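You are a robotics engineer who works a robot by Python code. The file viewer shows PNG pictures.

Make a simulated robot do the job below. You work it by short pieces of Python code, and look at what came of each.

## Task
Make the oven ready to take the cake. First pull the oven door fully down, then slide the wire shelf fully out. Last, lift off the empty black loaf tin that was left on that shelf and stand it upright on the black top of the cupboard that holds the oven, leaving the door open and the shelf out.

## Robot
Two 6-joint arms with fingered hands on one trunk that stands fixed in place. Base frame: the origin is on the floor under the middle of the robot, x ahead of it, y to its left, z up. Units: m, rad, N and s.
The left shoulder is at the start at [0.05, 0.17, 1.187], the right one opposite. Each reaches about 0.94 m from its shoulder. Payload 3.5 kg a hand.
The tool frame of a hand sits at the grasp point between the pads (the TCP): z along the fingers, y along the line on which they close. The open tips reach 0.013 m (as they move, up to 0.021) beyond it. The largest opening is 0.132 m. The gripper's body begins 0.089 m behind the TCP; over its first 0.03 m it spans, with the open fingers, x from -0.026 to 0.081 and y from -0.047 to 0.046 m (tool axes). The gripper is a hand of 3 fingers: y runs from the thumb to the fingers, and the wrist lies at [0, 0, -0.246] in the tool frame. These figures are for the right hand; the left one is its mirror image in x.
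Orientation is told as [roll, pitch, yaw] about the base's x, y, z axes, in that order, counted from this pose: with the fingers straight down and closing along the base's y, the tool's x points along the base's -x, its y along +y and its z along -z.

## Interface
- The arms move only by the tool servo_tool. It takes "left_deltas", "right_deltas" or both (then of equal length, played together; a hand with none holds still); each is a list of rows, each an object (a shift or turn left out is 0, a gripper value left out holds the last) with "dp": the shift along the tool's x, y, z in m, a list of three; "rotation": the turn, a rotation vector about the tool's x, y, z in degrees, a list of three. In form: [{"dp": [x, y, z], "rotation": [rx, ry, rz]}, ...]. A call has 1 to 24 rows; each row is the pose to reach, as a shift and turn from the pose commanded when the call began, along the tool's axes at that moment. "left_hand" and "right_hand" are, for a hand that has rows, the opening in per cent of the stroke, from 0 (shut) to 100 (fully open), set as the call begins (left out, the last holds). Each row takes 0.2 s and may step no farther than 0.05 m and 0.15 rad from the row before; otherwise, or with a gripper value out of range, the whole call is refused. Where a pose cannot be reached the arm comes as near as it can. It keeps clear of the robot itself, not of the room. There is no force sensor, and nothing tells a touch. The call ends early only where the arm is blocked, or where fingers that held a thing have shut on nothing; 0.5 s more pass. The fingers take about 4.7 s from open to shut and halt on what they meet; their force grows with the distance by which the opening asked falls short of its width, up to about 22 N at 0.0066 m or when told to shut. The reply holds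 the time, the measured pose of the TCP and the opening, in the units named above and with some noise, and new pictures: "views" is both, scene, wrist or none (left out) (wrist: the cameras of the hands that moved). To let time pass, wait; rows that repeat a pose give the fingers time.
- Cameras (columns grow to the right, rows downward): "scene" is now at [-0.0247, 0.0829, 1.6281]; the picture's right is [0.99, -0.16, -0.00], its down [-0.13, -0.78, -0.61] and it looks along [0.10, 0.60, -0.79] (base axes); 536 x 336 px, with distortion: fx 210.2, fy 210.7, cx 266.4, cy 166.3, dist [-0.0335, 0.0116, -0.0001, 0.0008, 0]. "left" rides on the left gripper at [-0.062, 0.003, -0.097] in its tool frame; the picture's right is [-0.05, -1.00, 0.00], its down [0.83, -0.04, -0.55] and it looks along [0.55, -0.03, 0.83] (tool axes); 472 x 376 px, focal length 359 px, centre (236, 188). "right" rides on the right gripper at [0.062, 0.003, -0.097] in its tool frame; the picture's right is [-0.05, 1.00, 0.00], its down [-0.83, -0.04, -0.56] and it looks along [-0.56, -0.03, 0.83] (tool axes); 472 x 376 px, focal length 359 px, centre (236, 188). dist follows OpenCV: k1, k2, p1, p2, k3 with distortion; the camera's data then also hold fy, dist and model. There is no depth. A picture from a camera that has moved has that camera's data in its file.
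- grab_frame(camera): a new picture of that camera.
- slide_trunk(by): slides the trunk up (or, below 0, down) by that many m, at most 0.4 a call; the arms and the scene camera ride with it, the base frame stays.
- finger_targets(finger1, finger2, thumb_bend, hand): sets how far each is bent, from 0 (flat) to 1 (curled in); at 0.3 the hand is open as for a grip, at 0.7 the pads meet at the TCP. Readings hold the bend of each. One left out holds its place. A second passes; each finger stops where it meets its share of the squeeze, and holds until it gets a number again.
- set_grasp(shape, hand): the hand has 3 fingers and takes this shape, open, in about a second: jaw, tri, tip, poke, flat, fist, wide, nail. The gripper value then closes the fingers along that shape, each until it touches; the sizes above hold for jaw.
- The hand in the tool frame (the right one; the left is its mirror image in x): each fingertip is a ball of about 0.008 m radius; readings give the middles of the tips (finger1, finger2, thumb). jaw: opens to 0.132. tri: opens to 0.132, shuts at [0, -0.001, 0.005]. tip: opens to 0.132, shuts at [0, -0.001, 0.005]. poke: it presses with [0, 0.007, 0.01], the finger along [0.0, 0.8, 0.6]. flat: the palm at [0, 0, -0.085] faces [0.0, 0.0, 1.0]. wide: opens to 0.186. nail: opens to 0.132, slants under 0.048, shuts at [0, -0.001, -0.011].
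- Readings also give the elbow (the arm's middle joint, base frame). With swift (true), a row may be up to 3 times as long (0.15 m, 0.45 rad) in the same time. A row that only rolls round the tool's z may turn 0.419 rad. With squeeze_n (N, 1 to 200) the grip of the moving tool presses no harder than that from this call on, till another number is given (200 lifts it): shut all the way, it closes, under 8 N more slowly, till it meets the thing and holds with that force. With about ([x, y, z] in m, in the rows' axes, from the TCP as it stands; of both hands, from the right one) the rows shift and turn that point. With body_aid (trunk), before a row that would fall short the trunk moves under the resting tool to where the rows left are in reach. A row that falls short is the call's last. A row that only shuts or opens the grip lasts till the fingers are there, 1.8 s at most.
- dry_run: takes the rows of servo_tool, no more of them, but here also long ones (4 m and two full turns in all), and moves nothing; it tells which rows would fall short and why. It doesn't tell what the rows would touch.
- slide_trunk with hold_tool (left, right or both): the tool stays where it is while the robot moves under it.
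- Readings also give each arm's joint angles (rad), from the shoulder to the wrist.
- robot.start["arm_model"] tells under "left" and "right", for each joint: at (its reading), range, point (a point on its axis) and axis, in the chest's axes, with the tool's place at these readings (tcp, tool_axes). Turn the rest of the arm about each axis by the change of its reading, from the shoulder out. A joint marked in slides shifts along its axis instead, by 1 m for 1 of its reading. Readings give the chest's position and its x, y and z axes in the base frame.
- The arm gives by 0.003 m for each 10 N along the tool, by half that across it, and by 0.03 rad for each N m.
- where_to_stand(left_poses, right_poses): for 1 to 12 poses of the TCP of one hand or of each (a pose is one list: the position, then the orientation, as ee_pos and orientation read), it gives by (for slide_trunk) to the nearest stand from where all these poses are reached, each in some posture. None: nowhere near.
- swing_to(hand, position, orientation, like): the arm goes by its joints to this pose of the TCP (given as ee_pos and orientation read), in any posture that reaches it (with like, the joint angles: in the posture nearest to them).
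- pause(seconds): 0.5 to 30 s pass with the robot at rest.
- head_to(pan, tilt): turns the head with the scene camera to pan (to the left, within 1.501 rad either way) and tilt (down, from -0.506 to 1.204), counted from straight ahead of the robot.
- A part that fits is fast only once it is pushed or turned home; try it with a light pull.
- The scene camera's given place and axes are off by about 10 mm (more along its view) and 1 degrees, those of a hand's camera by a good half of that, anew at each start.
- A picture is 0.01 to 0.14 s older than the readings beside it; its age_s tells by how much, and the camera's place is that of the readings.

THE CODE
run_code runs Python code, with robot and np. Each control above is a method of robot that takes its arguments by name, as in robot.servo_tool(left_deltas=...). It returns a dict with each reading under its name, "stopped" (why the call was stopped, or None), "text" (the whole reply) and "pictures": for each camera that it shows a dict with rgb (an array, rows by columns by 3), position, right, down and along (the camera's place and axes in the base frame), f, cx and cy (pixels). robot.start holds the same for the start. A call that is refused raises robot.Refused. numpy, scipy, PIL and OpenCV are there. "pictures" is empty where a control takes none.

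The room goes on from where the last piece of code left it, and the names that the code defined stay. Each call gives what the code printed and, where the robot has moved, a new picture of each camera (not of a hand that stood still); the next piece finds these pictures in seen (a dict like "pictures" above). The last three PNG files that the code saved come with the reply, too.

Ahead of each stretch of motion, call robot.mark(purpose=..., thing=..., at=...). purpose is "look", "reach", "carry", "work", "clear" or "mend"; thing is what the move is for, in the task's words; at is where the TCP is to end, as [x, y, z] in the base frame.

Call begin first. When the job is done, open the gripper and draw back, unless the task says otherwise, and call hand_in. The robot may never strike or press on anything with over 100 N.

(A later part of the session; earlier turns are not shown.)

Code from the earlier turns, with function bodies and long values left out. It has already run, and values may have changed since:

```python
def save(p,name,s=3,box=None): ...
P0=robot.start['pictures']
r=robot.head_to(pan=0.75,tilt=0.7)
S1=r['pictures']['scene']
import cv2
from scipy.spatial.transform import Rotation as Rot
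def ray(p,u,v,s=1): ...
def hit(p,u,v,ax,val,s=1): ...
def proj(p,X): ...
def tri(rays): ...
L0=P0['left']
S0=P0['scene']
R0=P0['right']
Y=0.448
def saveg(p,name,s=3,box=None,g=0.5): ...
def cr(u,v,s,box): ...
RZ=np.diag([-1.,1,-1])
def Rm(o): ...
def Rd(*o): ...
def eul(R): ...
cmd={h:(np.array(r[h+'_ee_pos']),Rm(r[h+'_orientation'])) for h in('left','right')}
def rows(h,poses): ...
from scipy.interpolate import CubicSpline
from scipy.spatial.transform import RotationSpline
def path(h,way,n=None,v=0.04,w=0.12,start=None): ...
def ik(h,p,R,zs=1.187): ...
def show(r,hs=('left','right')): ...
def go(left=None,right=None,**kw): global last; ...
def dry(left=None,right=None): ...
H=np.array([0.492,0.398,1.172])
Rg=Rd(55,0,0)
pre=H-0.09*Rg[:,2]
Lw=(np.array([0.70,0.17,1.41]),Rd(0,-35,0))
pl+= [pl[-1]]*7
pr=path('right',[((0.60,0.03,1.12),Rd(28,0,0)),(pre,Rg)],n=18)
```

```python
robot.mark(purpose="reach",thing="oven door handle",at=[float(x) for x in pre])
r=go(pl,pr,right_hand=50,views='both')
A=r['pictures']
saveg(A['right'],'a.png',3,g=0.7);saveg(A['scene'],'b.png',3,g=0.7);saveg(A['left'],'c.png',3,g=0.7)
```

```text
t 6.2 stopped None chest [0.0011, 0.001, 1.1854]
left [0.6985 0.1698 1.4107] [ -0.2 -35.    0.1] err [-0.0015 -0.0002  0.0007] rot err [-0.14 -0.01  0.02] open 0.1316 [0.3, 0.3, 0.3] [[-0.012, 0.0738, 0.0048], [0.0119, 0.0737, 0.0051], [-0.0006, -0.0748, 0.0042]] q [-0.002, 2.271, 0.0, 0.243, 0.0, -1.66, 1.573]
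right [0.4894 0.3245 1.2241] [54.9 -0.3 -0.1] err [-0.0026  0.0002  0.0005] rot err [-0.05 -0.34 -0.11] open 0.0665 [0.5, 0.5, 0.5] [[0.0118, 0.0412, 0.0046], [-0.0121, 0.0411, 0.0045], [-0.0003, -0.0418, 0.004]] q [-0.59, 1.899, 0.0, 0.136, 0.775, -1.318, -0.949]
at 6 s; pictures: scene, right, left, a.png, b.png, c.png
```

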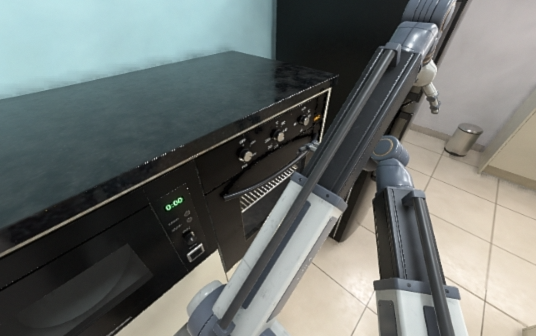

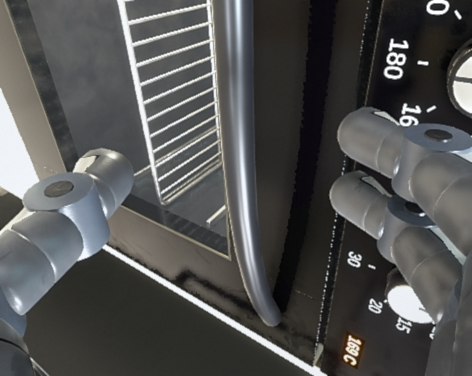

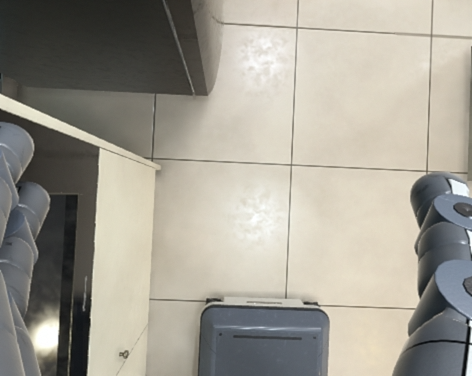

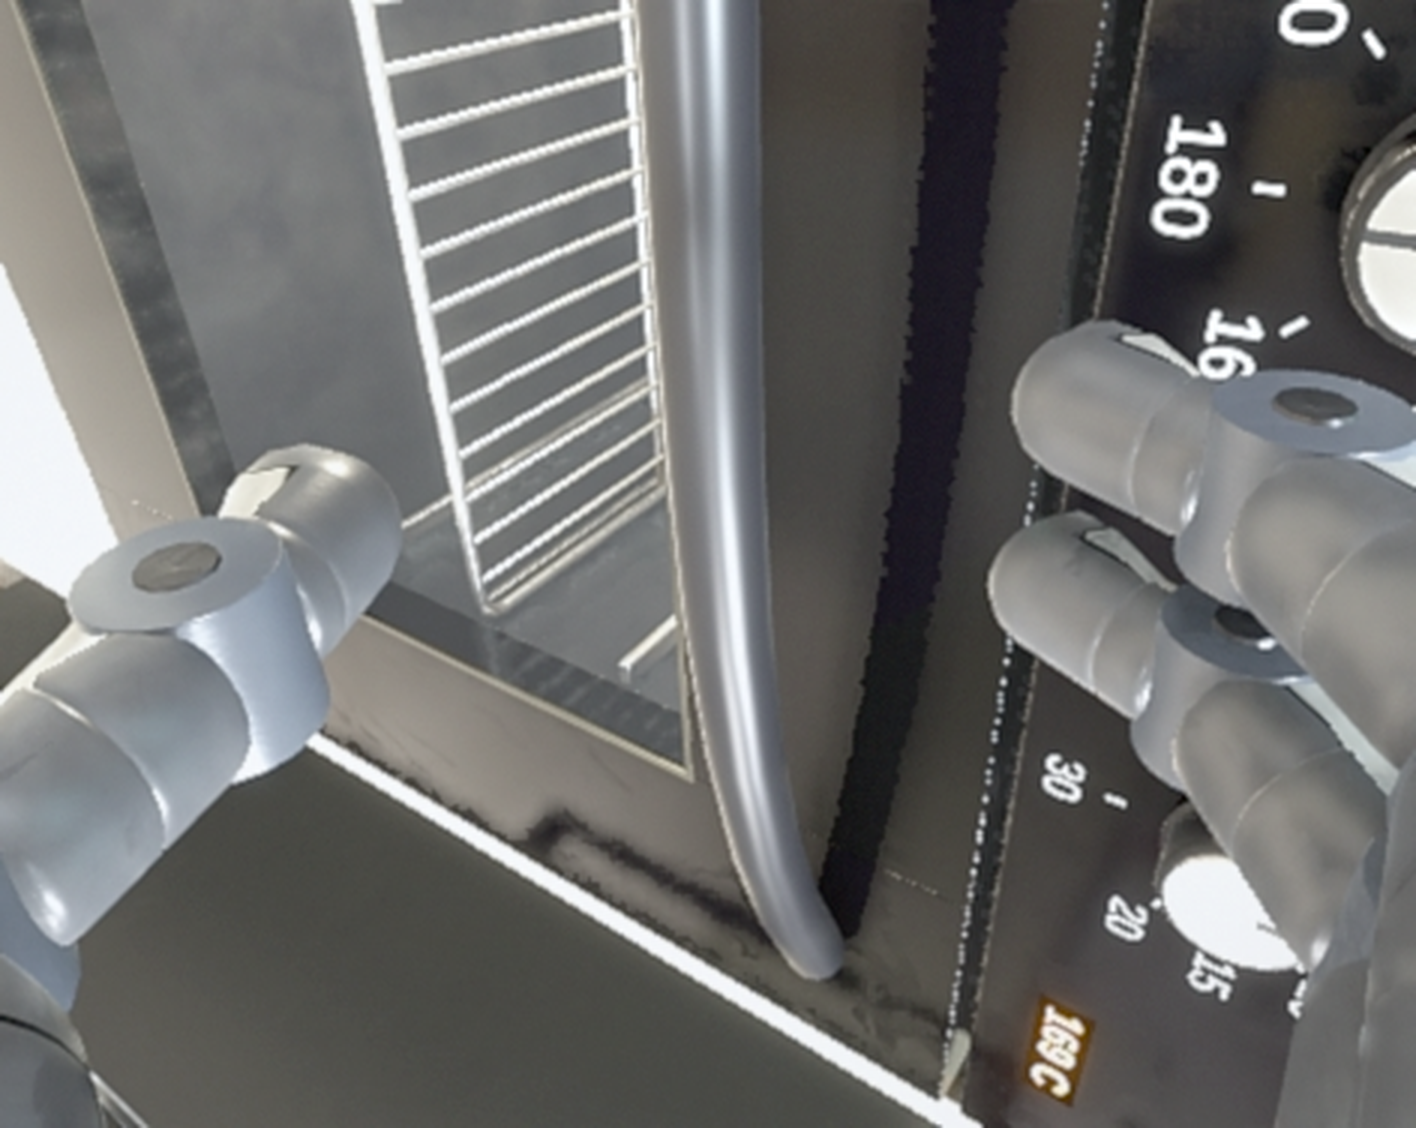

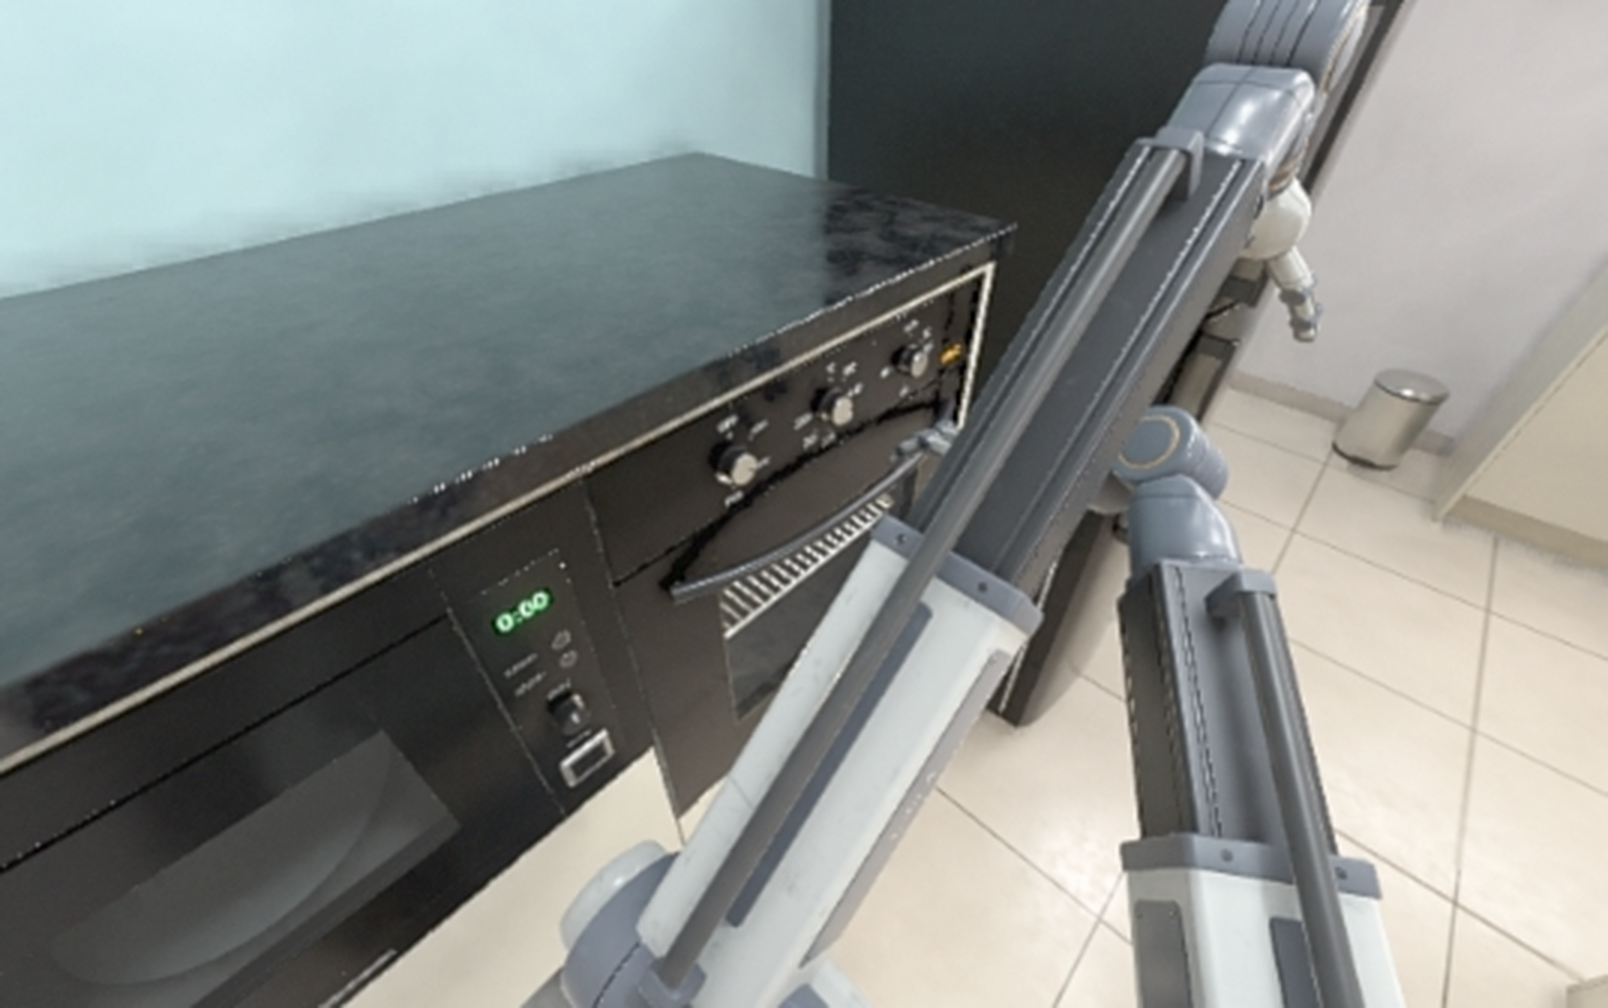

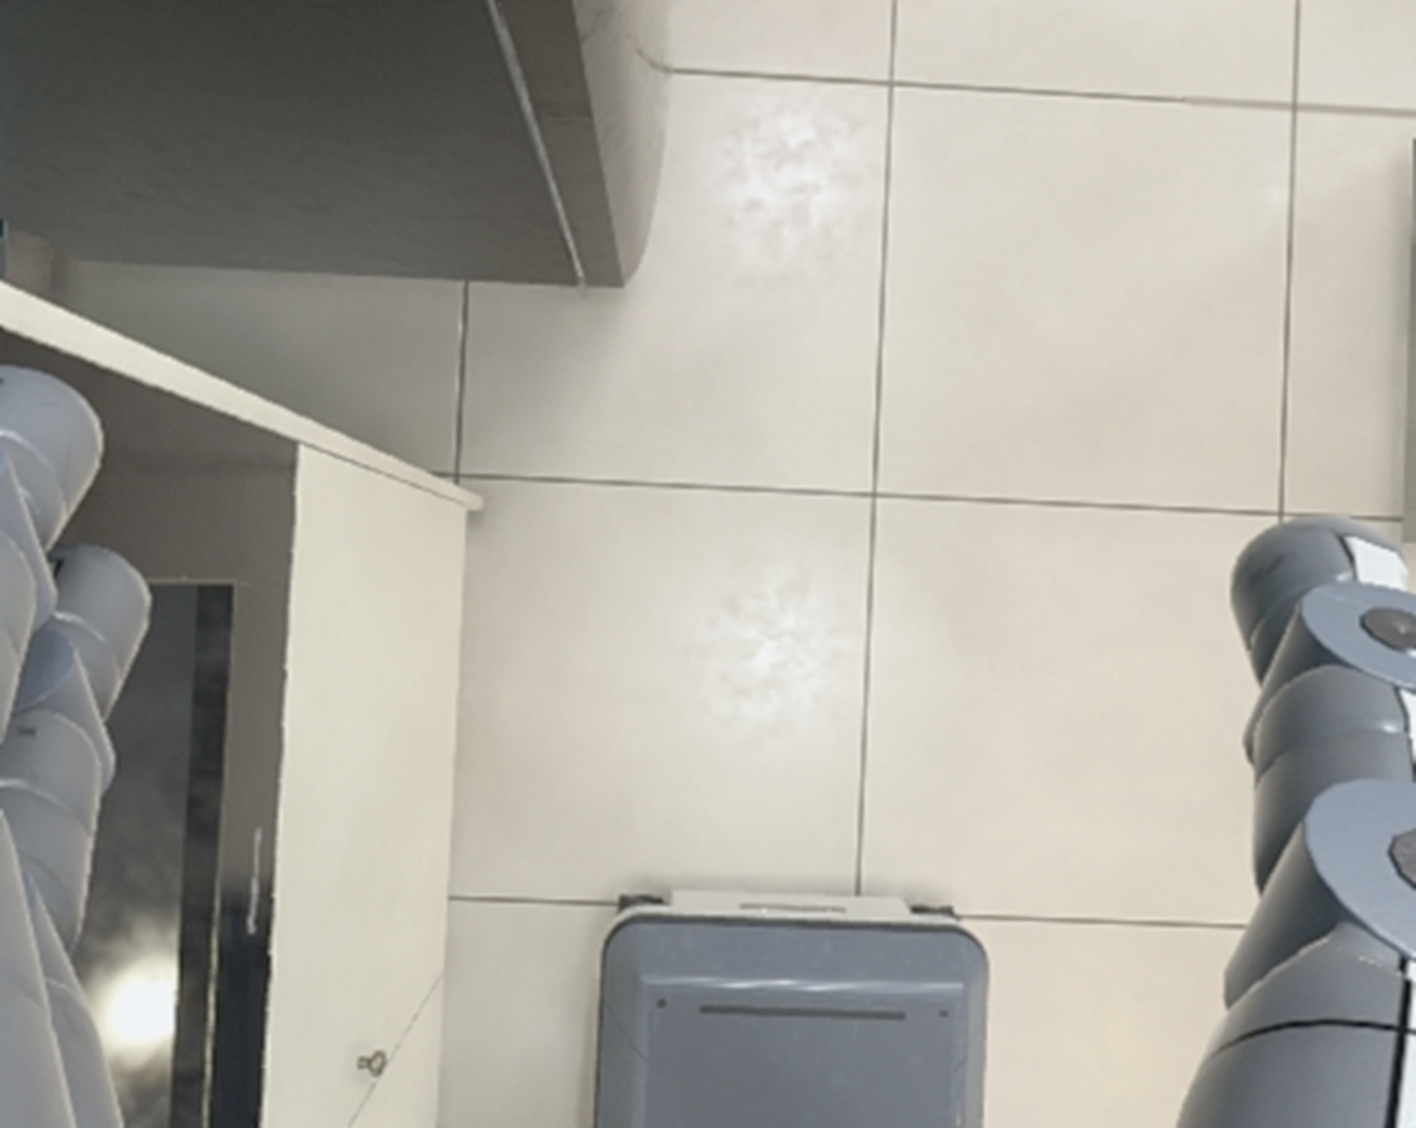

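```python
AR,AS,AL=A['right'],A['scene'],A['left']
def tips(r,h):
    return np.array(r[h+'_ee_pos'])+np.array(r[h+'_fingertips'])@Rm(r[h+'_orientation']).T
print('tips proj x3',proj(AR,tips(r,'right'))*3+1, proj(AS,tips(r,'right'))*3+1)
print('left tips',proj(AL,tips(r,'left'))*3+1, proj(AS,tips(r,'left'))*3+1)
print('display',tri([ray(AR,1057,1047,3),ray(S1,*cr(1017,297,8,(190,80))),ray(S0,*cr(1313,256,6,(290,70)))]))
print('knob3',tri([ray(AR,1232,912,3),ray(S1,*cr(932,333,8,(190,80))),ray(S0,*cr(1195,246,6,(290,70)))]))
print('hr',tri([ray(AR,818,952,3),ray(S1,*cr(1000,440,8,(190,80))),ray(S0,*cr(1205,382,6,(290,70)))]))
print('winTR',tri([ray(AR,692,778,3),ray(S1,*cr(925,600,8,(190,80))),ray(S0,*cr(1000,492,6,(290,70)))]))
print('winBR',tri([ray(AL,235,584,3),ray(S1,*cr(885,895,8,(190,80))),ray(S0,*cr(762,710,6,(290,70)))]))
print('cab knob',tri([ray(AL,377,1062,3),ray(L0,292,502,2.5)]))
print('cab foot',hit(AL,483,503,2,0,3))
for y in (0.45,0.455,0.46):
  print(y,'doorBR',hit(AL,299,443,1,y,3),'doorB',hit(AL,262,1120,1,y,3),'doorTR',hit(AR,942,1095,1,y,3),'doorT',hit(AR,1108,0,1,y,3))
# handle
for uv in [(700,0),(708,250),(720,500),(738,700),(770,850)]:
    print([hit(AR,*uv,2,z,3) for z in (1.168,1.172,1.176)])
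print('refl')
for uv in [(970,0),(950,250),(915,550),(880,750)]:
    print([hit(AR,*uv,2,z,3) for z in (1.168,1.172,1.176)])
o,a=ray(AR,650,250,3);o,b=ray(AR,764,250,3);print('diam',np.arccos(a@b)*np.linalg.norm(hit(AR,708,250,2,1.172,3)-o))
for y in (0.49,0.5,0.51): print('shelf',hit(AR,365,0,1,y,3),hit(AR,483,605,1,y,3))
```

```text
tips proj x3 [[1102.0815  400.1101]
 [1070.6005  589.9088]
 [ 334.7214  538.5209]] [[893.6014 465.6855]
 [907.3637 455.6664]
 [930.7704 529.5704]]
left tips [[   3.6575  396.3342]
 [  70.1526  583.7276]
 [1368.9114  552.9027]] [[1136.2288  280.3504]
 [1124.336   299.4936]
 [1299.5972  334.7497]]
display (array([0.7473, 0.4562, 1.248 ]), [np.float64(0.0037783496955376334), np.float64(0.002262838216403045), np.float64(0.001522947439362382)])
knob3 (array([0.6335, 0.435 , 1.2809]), [np.float64(0.0018155290216358938), np.float64(0.0028970862127723957), np.float64(0.0017924627369836443)])
hr (array([0.7486, 0.4481, 1.169 ]), [np.float64(0.0033515170579548298), np.float64(0.0033517492186901834), np.float64(0.006687200579364608)])
winTR (array([0.6285, 0.4097, 1.1477]), [np.float64(0.007830730734546303), np.float64(0.004160705482275421), np.float64(0.0038552723376365553)])
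winBR (array([0.6852, 0.4429, 0.8634]), [np.float64(0.001787537844084755), np.float64(0.0008415842008863281), np.float64(0.0023441404077816676)])
cab knob (array([0.246 , 0.427 , 0.5172]), [np.float64(0.00206852035902406), np.float64(0.002068520359023955)])
cab foot [0.8029 0.4499 0.    ]
0.45 doorBR [0.7877 0.45   0.7408] doorB [0.3047 0.45   0.7453] doorTR [0.789  0.45   1.2158] doorT [0.4532 0.45   1.2199]
0.455 doorBR [0.7893 0.455  0.7266] doorB [0.2977 0.455  0.7312] doorTR [0.7979 0.455  1.2141] doorT [0.4538 0.455  1.2183]
0.46 doorBR [0.791  0.46   0.7124] doorB [0.2907 0.46   0.7171] doorTR [0.8068 0.46   1.2125] doorT [0.4545 0.46   1.2168]
[array([0.4491, 0.4054, 1.168 ]), array([0.4483, 0.3998, 1.172 ]), array([0.4475, 0.3943, 1.176 ])]
[array([0.4895, 0.4041, 1.168 ]), array([0.4873, 0.3986, 1.172 ]), array([0.4851, 0.3931, 1.176 ])]
[array([0.5421, 0.4039, 1.168 ]), array([0.5381, 0.3984, 1.172 ]), array([0.5341, 0.3929, 1.176 ])]
[array([0.5997, 0.407 , 1.168 ]), array([0.5937, 0.4014, 1.172 ]), array([0.5877, 0.3958, 1.176 ])]
[array([0.6648, 0.4192, 1.168 ]), array([0.6565, 0.4132, 1.172 ]), array([0.6482, 0.4072, 1.176 ])]
refl
[array([0.4621, 0.5139, 1.168 ]), array([0.4609, 0.5045, 1.172 ]), array([0.4596, 0.4952, 1.176 ])]
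[array([0.5212, 0.5133, 1.168 ]), array([0.518, 0.504, 1.172]), array([0.5147, 0.4947, 1.176 ])]
[array([0.6114, 0.5041, 1.168 ]), array([0.605 , 0.4951, 1.172 ]), array([0.5985, 0.4861, 1.176 ])]
[array([0.6814, 0.487 , 1.168 ]), array([0.6725, 0.4786, 1.172 ]), array([0.6636, 0.4702, 1.176 ])]
diam 0.019995118670610088
shelf [0.4636 0.49   0.9798] [0.6963 0.49   0.9763]
shelf [0.4651 0.5    0.9674] [0.7073 0.5    0.9637]
shelf [0.4665 0.51   0.9549] [0.7184 0.51   0.9511]
at 6 s; pictures: none, as the robot has not moved
```

```python
H=np.array([0.494,0.400,1.171])
G=H+0.007*Rg[:,2]
robot.mark(purpose="reach",thing="oven door handle",at=[float(x) for x in G])
r=go(right=path('right',[(G,Rg)],n=5),right_hand=30,views='both')
B0=r['pictures']
r=go(right=[cmd['right']],right_hand=0,views='both')
B=r['pictures']
saveg(B0['right'],'a.png',2,g=0.7);saveg(B['right'],'b.png',2,g=0.7)
```

```text
t 7.9 stopped None chest [0.0005, 0.0003, 1.1862]
right [0.4936 0.4047 1.1673] [54.9 -0.3 -0.1] err [-0.0004 -0.001   0.0003] rot err [-0.05 -0.34 -0.06] open 0.0398 [0.58, 0.58, 0.58] [[0.0127, 0.0272, 0.0052], [-0.0118, 0.027, 0.0056], [-0.0003, -0.0277, 0.0036]] q [-0.703, 1.78, 0.0, 0.171, 0.745, -1.155, -0.951]
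t 10.4 stopped None chest [0.0024, 0.0007, 1.1854]
right [0.4934 0.4082 1.1637] [54.8 -0.1 -0.1] err [-0.0006  0.0025 -0.0033] rot err [-0.23 -0.11 -0.06] open 0.0001 [0.73, 0.73, 0.71] [[0.0121, 0.0026, 0.0027], [-0.0124, 0.0011, 0.0036], [0.0, -0.0062, 0.0009]] q [-0.707, 1.777, 0.0, 0.171, 0.745, -1.154, -0.951]
at 10 s; pictures: scene, right, a.png, b.png
```

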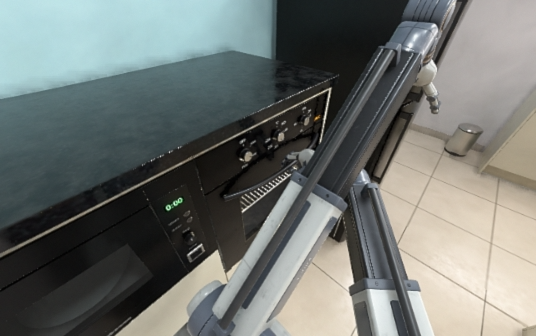

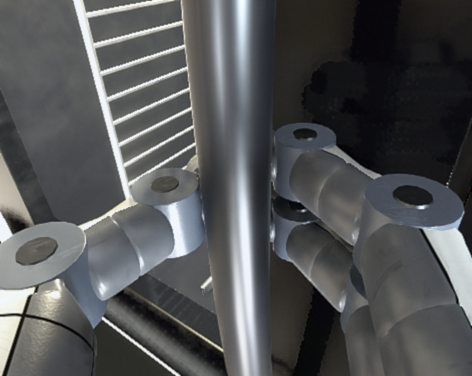

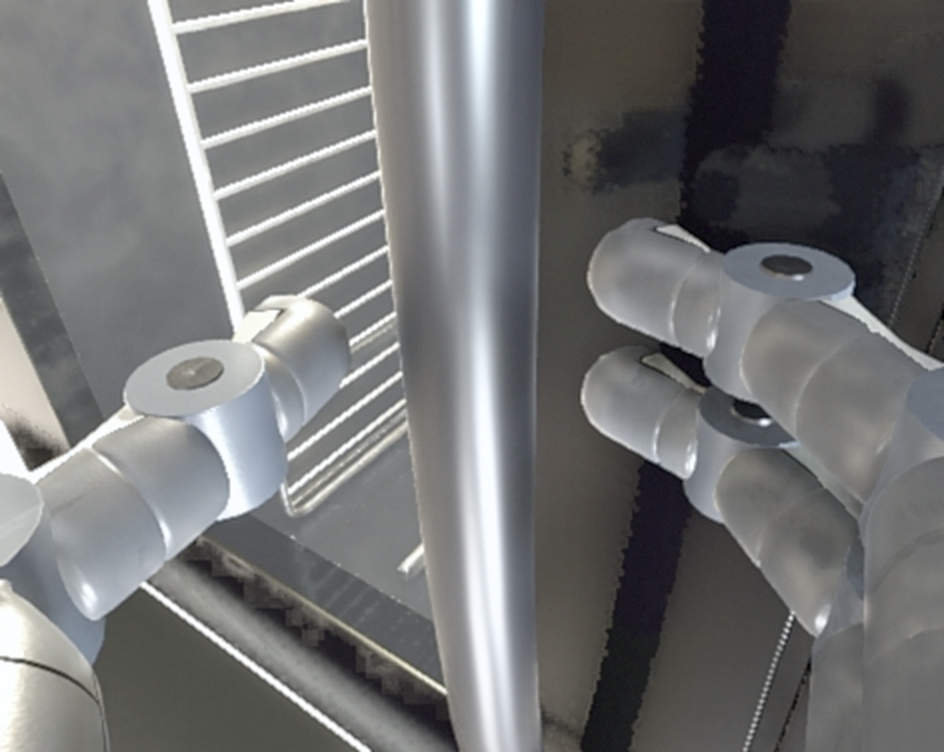

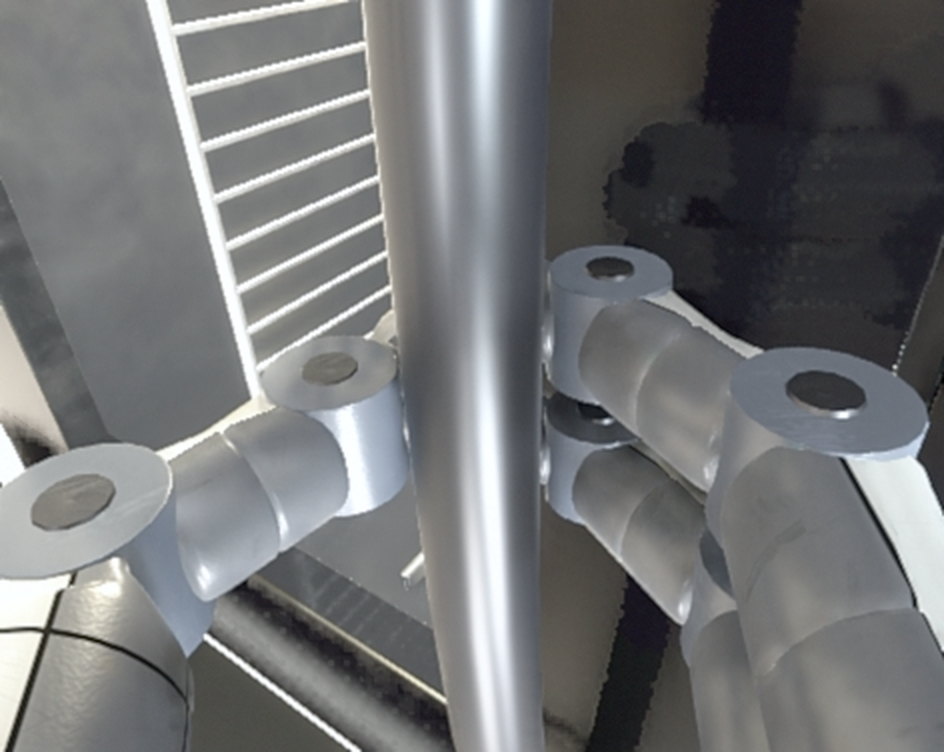

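```python
def toolhit(p,r,h,u,v,x,s=1):
    o,d=ray(p,u,v,s);R=Rm(r[h+'_orientation']);o=R.T@(o-np.array(r[h+'_ee_pos']));d=R.T@d
    return o+d*(x-o[0])/d[0]
for uv,x in [((826,392),0.022),((928,415),0.022),((608,270),0.021),((72,500),0.01),((330,368),0.009)]:
    print(toolhit(B['right'],r,'right',*uv,x,2))
hinge=np.array([0.494,0.465,0.757])
def Rx(a): return Rot.from_euler('x',a,degrees=True).as_matrix()
def doorpose(th,phi,hinge,dep=0.009):
    c=hinge+Rx(th)@(H-hinge); R=Rd(90-phi+th,0,0)
    return (c+dep*R[:,2],R)
phi=lambda th:35+th/90*33
for th in range(0,91,10):
    p,R=doorpose(th,phi(th),hinge);print(th,p,ik('right',p,R),ik('right',p,R,1.11))
dry(right=[doorpose(t,phi(t),hinge) for t in np.linspace(4,90,22)])
```

```text
[ 0.022   0.0362 -0.042 ]
[ 0.022   0.0436 -0.0462]
[ 0.021   0.0203 -0.0112]
[ 0.01   -0.0426 -0.0399]
[ 0.009  -0.0184 -0.0136]
0 [0.494  0.4074 1.1658] {'w': array([0.494 , 0.2059, 1.3069]), 'L': np.float64(0.594), 'yaw': np.float64(40.2), 'pit': np.float64(11.6), 'wp': np.float64(66.3)} {'w': array([0.494 , 0.2059, 1.3069]), 'L': np.float64(0.614), 'yaw': np.float64(40.2), 'pit': np.float64(18.7), 'wp': np.float64(71.5)}
10 [0.494  0.337  1.1491] {'w': array([0.494 , 0.1211, 1.2671]), 'L': np.float64(0.537), 'yaw': np.float64(33.3), 'pit': np.float64(8.6), 'wp': np.float64(66.2)} {'w': array([0.494 , 0.1211, 1.2671]), 'L': np.float64(0.554), 'yaw': np.float64(33.3), 'pit': np.float64(16.5), 'wp': np.float64(71.0)}
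20 [0.494  0.2706 1.1204] {'w': array([0.494 , 0.0431, 1.2139]), 'L': np.float64(0.493), 'yaw': np.float64(25.6), 'pit': np.float64(3.1), 'wp': np.float64(67.7)} {'w': array([0.494 , 0.0431, 1.2139]), 'L': np.float64(0.503), 'yaw': np.float64(25.6), 'pit': np.float64(11.9), 'wp': np.float64(71.7)}
30 [0.494  0.2104 1.0806] {'w': array([ 0.494 , -0.0261,  1.1484]), 'L': np.float64(0.468), 'yaw': np.float64(18.0), 'pit': np.float64(-4.7), 'wp': np.float64(71.5)} {'w': array([ 0.494 , -0.0261,  1.1484]), 'L': np.float64(0.468), 'yaw': np.float64(18.0), 'pit': np.float64(4.7), 'wp': np.float64(74.2)}
40 [0.494  0.158  1.0308] {'w': array([ 0.494 , -0.0845,  1.0722]), 'L': np.float64(0.467), 'yaw': np.float64(10.9), 'pit': np.float64(-14.3), 'wp': np.float64(77.2)} {'w': array([ 0.494 , -0.0845,  1.0722]), 'L': np.float64(0.454), 'yaw': np.float64(10.9), 'pit': np.float64(-4.8), 'wp': np.float64(78.5)}
50 [0.494  0.1151 0.9728] {'w': array([ 0.494 , -0.1305,  0.9871]), 'L': np.float64(0.489), 'yaw': np.float64(5.1), 'pit': np.float64(-24.2), 'wp': np.float64(84.0)} {'w': array([ 0.494 , -0.1305,  0.9871]), 'L': np.float64(0.462), 'yaw': np.float64(5.1), 'pit': np.float64(-15.4), 'wp': np.float64(84.2)}
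60 [0.494  0.083  0.9082] {'w': array([ 0.494 , -0.1627,  0.8953]), 'L': np.float64(0.531), 'yaw': np.float64(0.9), 'pit': np.float64(-33.3), 'wp': np.float64(90.9)} {'w': array([ 0.494 , -0.1627,  0.8953]), 'L': np.float64(0.493), 'yaw': np.float64(0.9), 'pit': np.float64(-25.8), 'wp': np.float64(90.5)}
70 [0.494  0.0626 0.839 ] {'w': array([ 0.494 , -0.1801,  0.7991]), 'L': np.float64(0.59), 'yaw': np.float64(-1.3), 'pit': np.float64(-41.1), 'wp': np.float64(97.1)} {'w': array([ 0.494 , -0.1801,  0.7991]), 'L': np.float64(0.542), 'yaw': np.float64(-1.3), 'pit': np.float64(-35.0), 'wp': np.float64(96.4)}
80 [0.494  0.0547 0.7673] {'w': array([ 0.494 , -0.1822,  0.7009]), 'L': np.float64(0.658), 'yaw': np.float64(-1.6), 'pit': np.float64(-47.6), 'wp': np.float64(102.5)} {'w': array([ 0.494 , -0.1822,  0.7009]), 'L': np.float64(0.604), 'yaw': np.float64(-1.6), 'pit': np.float64(-42.6), 'wp': np.float64(101.7)}
90 [0.494  0.0593 0.6954] {'w': array([ 0.494 , -0.1687,  0.6032]), 'L': np.float64(0.733), 'yaw': np.float64(0.2), 'pit': np.float64(-52.7), 'wp': np.float64(107.3)} {'w': array([ 0.494 , -0.1687,  0.6032]), 'L': np.float64(0.674), 'yaw': np.float64(0.2), 'pit': np.float64(-48.8), 'wp': np.float64(106.3)}
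right hand would fall short: row 17, 18, 19, 20, 21, 22 (row 17: the arm would meet the robot's body; short by 0.005 m and 0.0 rad; the last pose is in reach with the trunk moved by -0.25 m; with body_aid the robot looks for a place from which the rows are in reach)
right fingertips at the last pose, as now bent (base frame): [[0.482, 0.062, 0.699], [0.506, 0.062, 0.699], [0.494, 0.063, 0.691]]
at 10 s; pictures: scene
```

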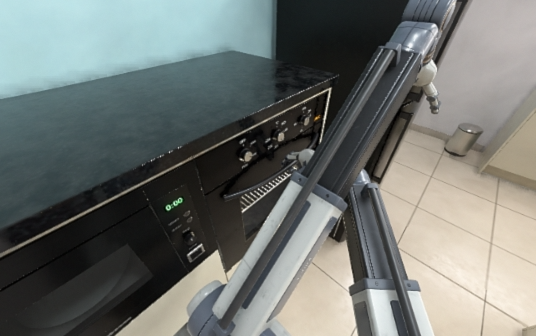

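```python
phi=lambda th:35+th/90*37
ths=[1.5,4,7.5,11.5,15.5,19.5,23.5,27,30,32]
ps=[doorpose(t,phi(t),hinge) for t in ths]
robot.mark(purpose="work",thing="oven door",at=[float(x) for x in ps[-1][0]])
r=go(right=ps,views='both')
C=r['pictures']; C['left']=robot.grab_frame(camera='left')['pictures']['left']; rC=r
saveg(C['right'],'a.png',3,g=0.7);saveg(C['scene'],'b.png',3,g=0.7);saveg(C['left'],'c.png',3,g=0.7)
print('chest front',hit(S0,1005,850,2,1.058,3),hit(S0,1050,1000,2,1.058,3),hit(S0,665,712,2,1.058,3))
```

```text
t 12.9 stopped None chest [0.0011, 0.0012, 1.1862]
right [0.4935 0.2016 1.0709] [73.8 -0.1 -0.1] err [-0.0005  0.0025 -0.0002] rot err [-0.05 -0.11 -0.06] open 0.0001 [0.73, 0.73, 0.73] [[0.0117, 0.0017, 0.0028], [-0.0123, 0.0008, 0.0033], [-0.0003, -0.0045, 0.0013]] q [-0.295, 1.473, 0.0, 0.044, 1.306, -1.26, -1.587]
chest front [0.1506 0.139  1.058 ] [0.1492 0.0417 1.058 ] [-0.1161  0.2956  1.058 ]
at 13 s; pictures: scene, right, a.png, b.png, c.png
```

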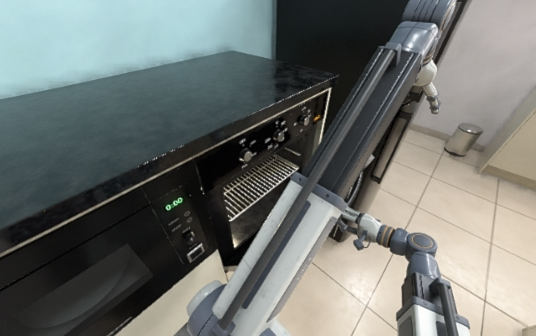

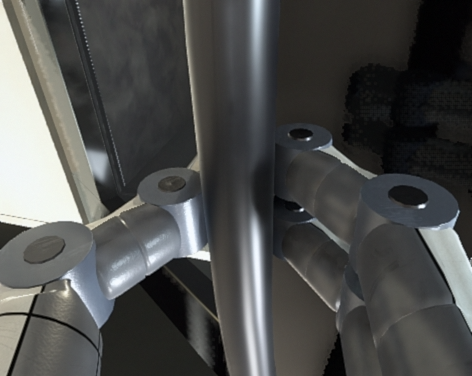

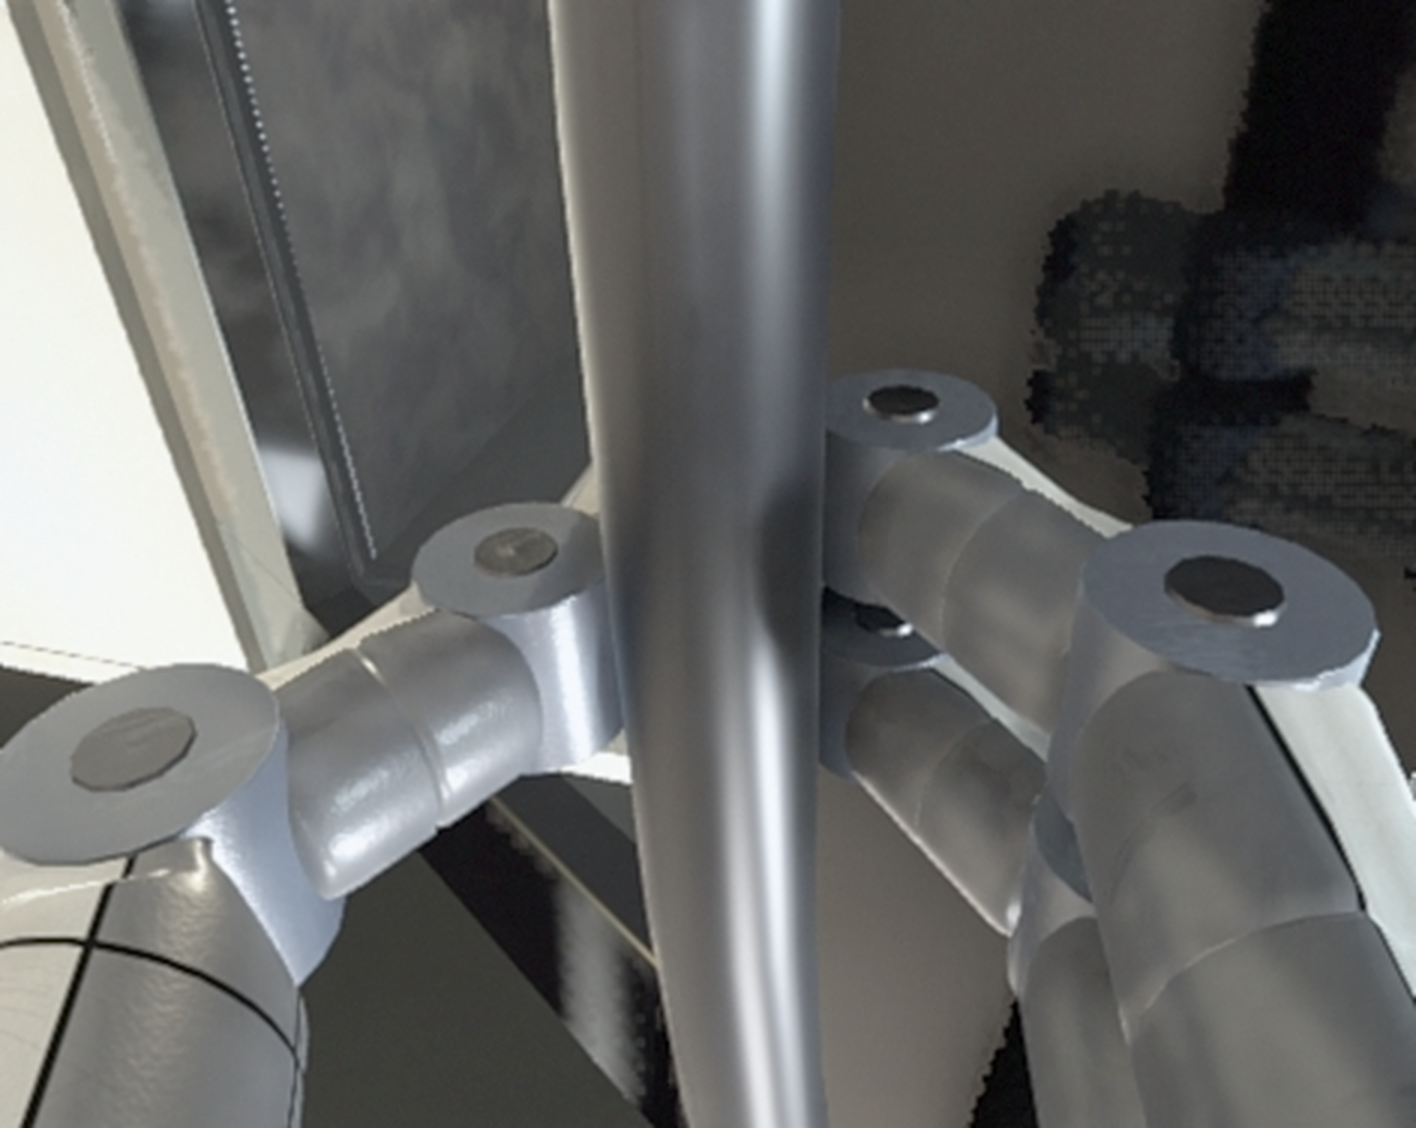

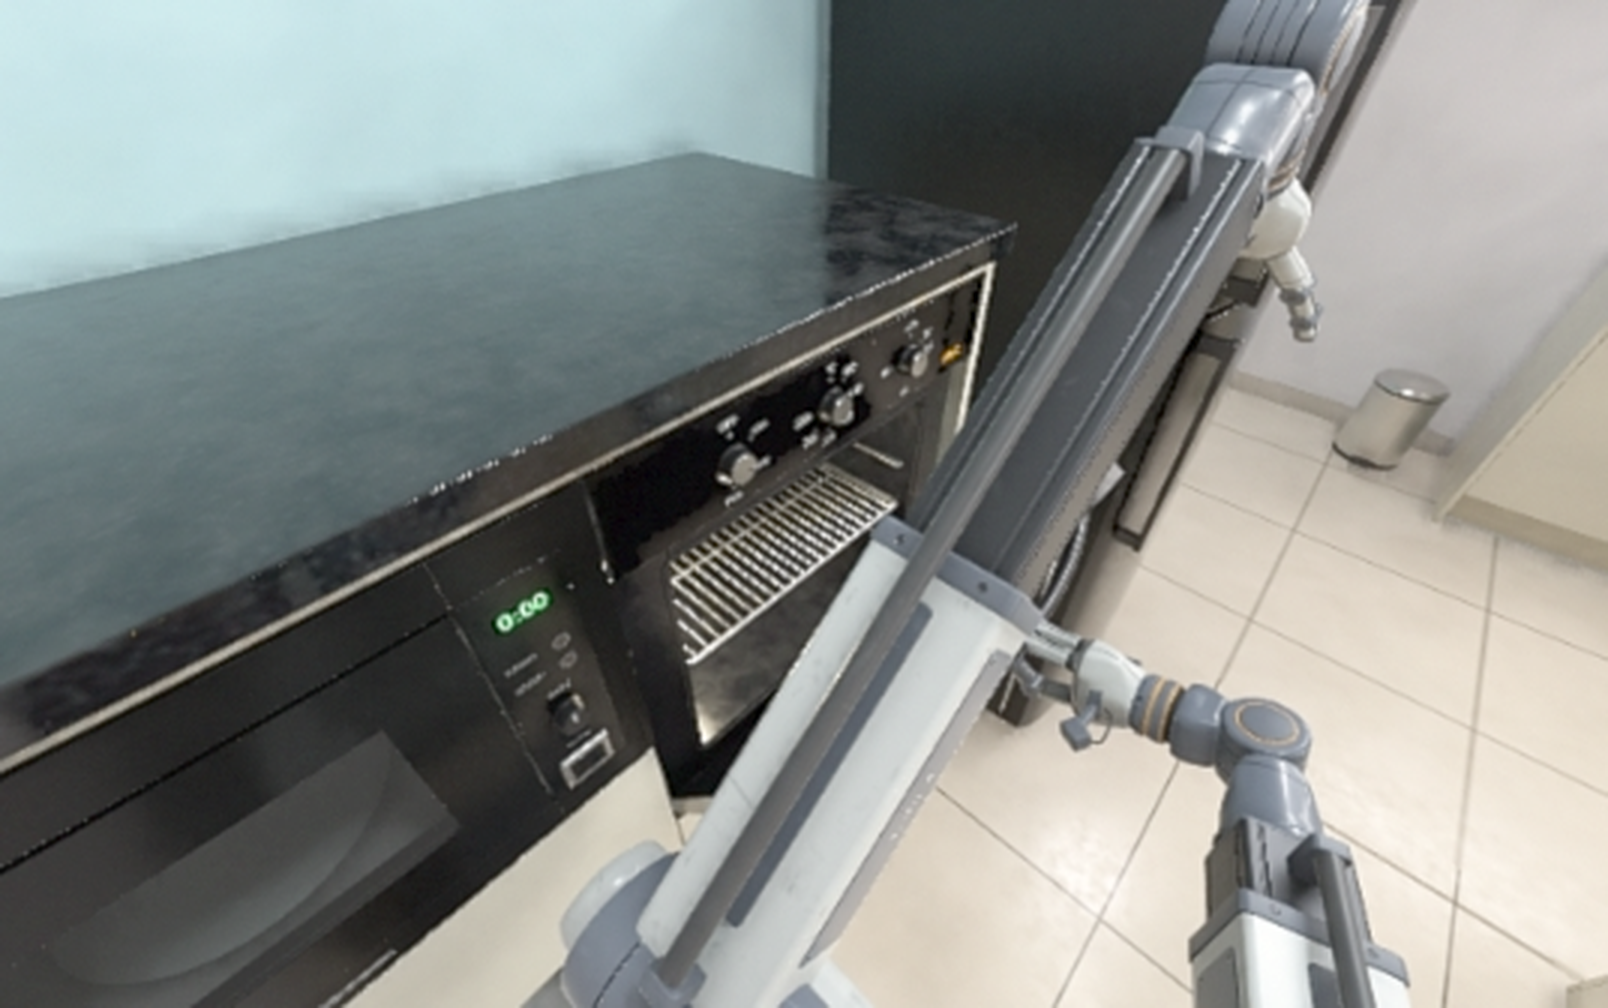

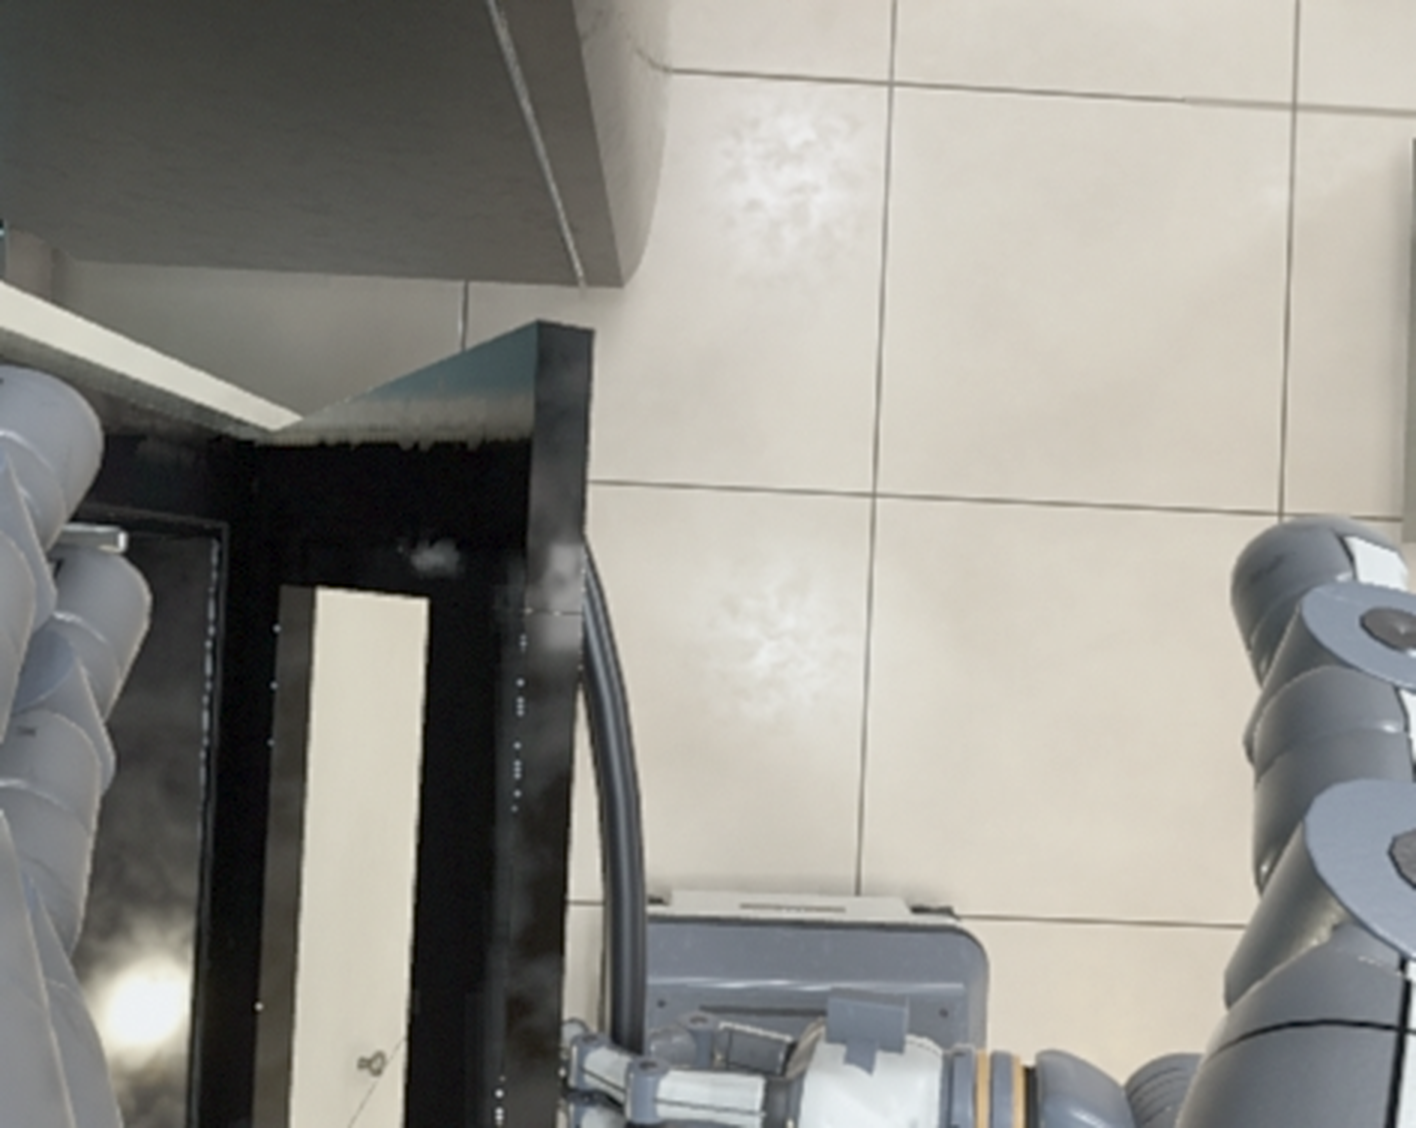

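```python
ths=[34,37,41,45.5,50,54.5,59,62.5,65]
ps=[doorpose(t,phi(t),hinge,0.010) for t in ths]
robot.mark(purpose="work",thing="oven door",at=[float(x) for x in ps[-1][0]])
r=go(right=ps,views='both')
def allpics(r,g=0.7,cams=('right','scene','left')):
    D={c:(r['pictures'][c] if c in r['pictures'] else robot.grab_frame(camera=c)['pictures'][c]) for c in cams}
    for c,n in zip(cams,'abc'): saveg(D[c],n+'.png',3,g=g)
    D['r']=r
    return D
D=allpics(r)
def P6(p,R): return [float(x) for x in list(p)+list(eul(R))]
print(robot.where_to_stand(right_poses=[P6(*doorpose(t,phi(t),hinge)) for t in (65,80,91)])['text'])
```

```text
t 15.1 stopped None chest [0.0011, 0.0009, 1.1862]
right [0.4935 0.0742 0.8751] [93.4 -0.3 -0.1] err [-0.0005  0.0019  0.0015] rot err [ 0.11 -0.29 -0.11] open 0.0001 [0.73, 0.73, 0.73] [[0.0117, 0.0017, 0.0028], [-0.0117, 0.0005, 0.0026], [-0.0003, -0.0045, 0.0013]] q [0.005, 0.935, 0.0, 0.129, 1.616, -1.609, -2.211]
by: -0.3
at 15 s; pictures: scene, right, a.png, b.png, c.png
```

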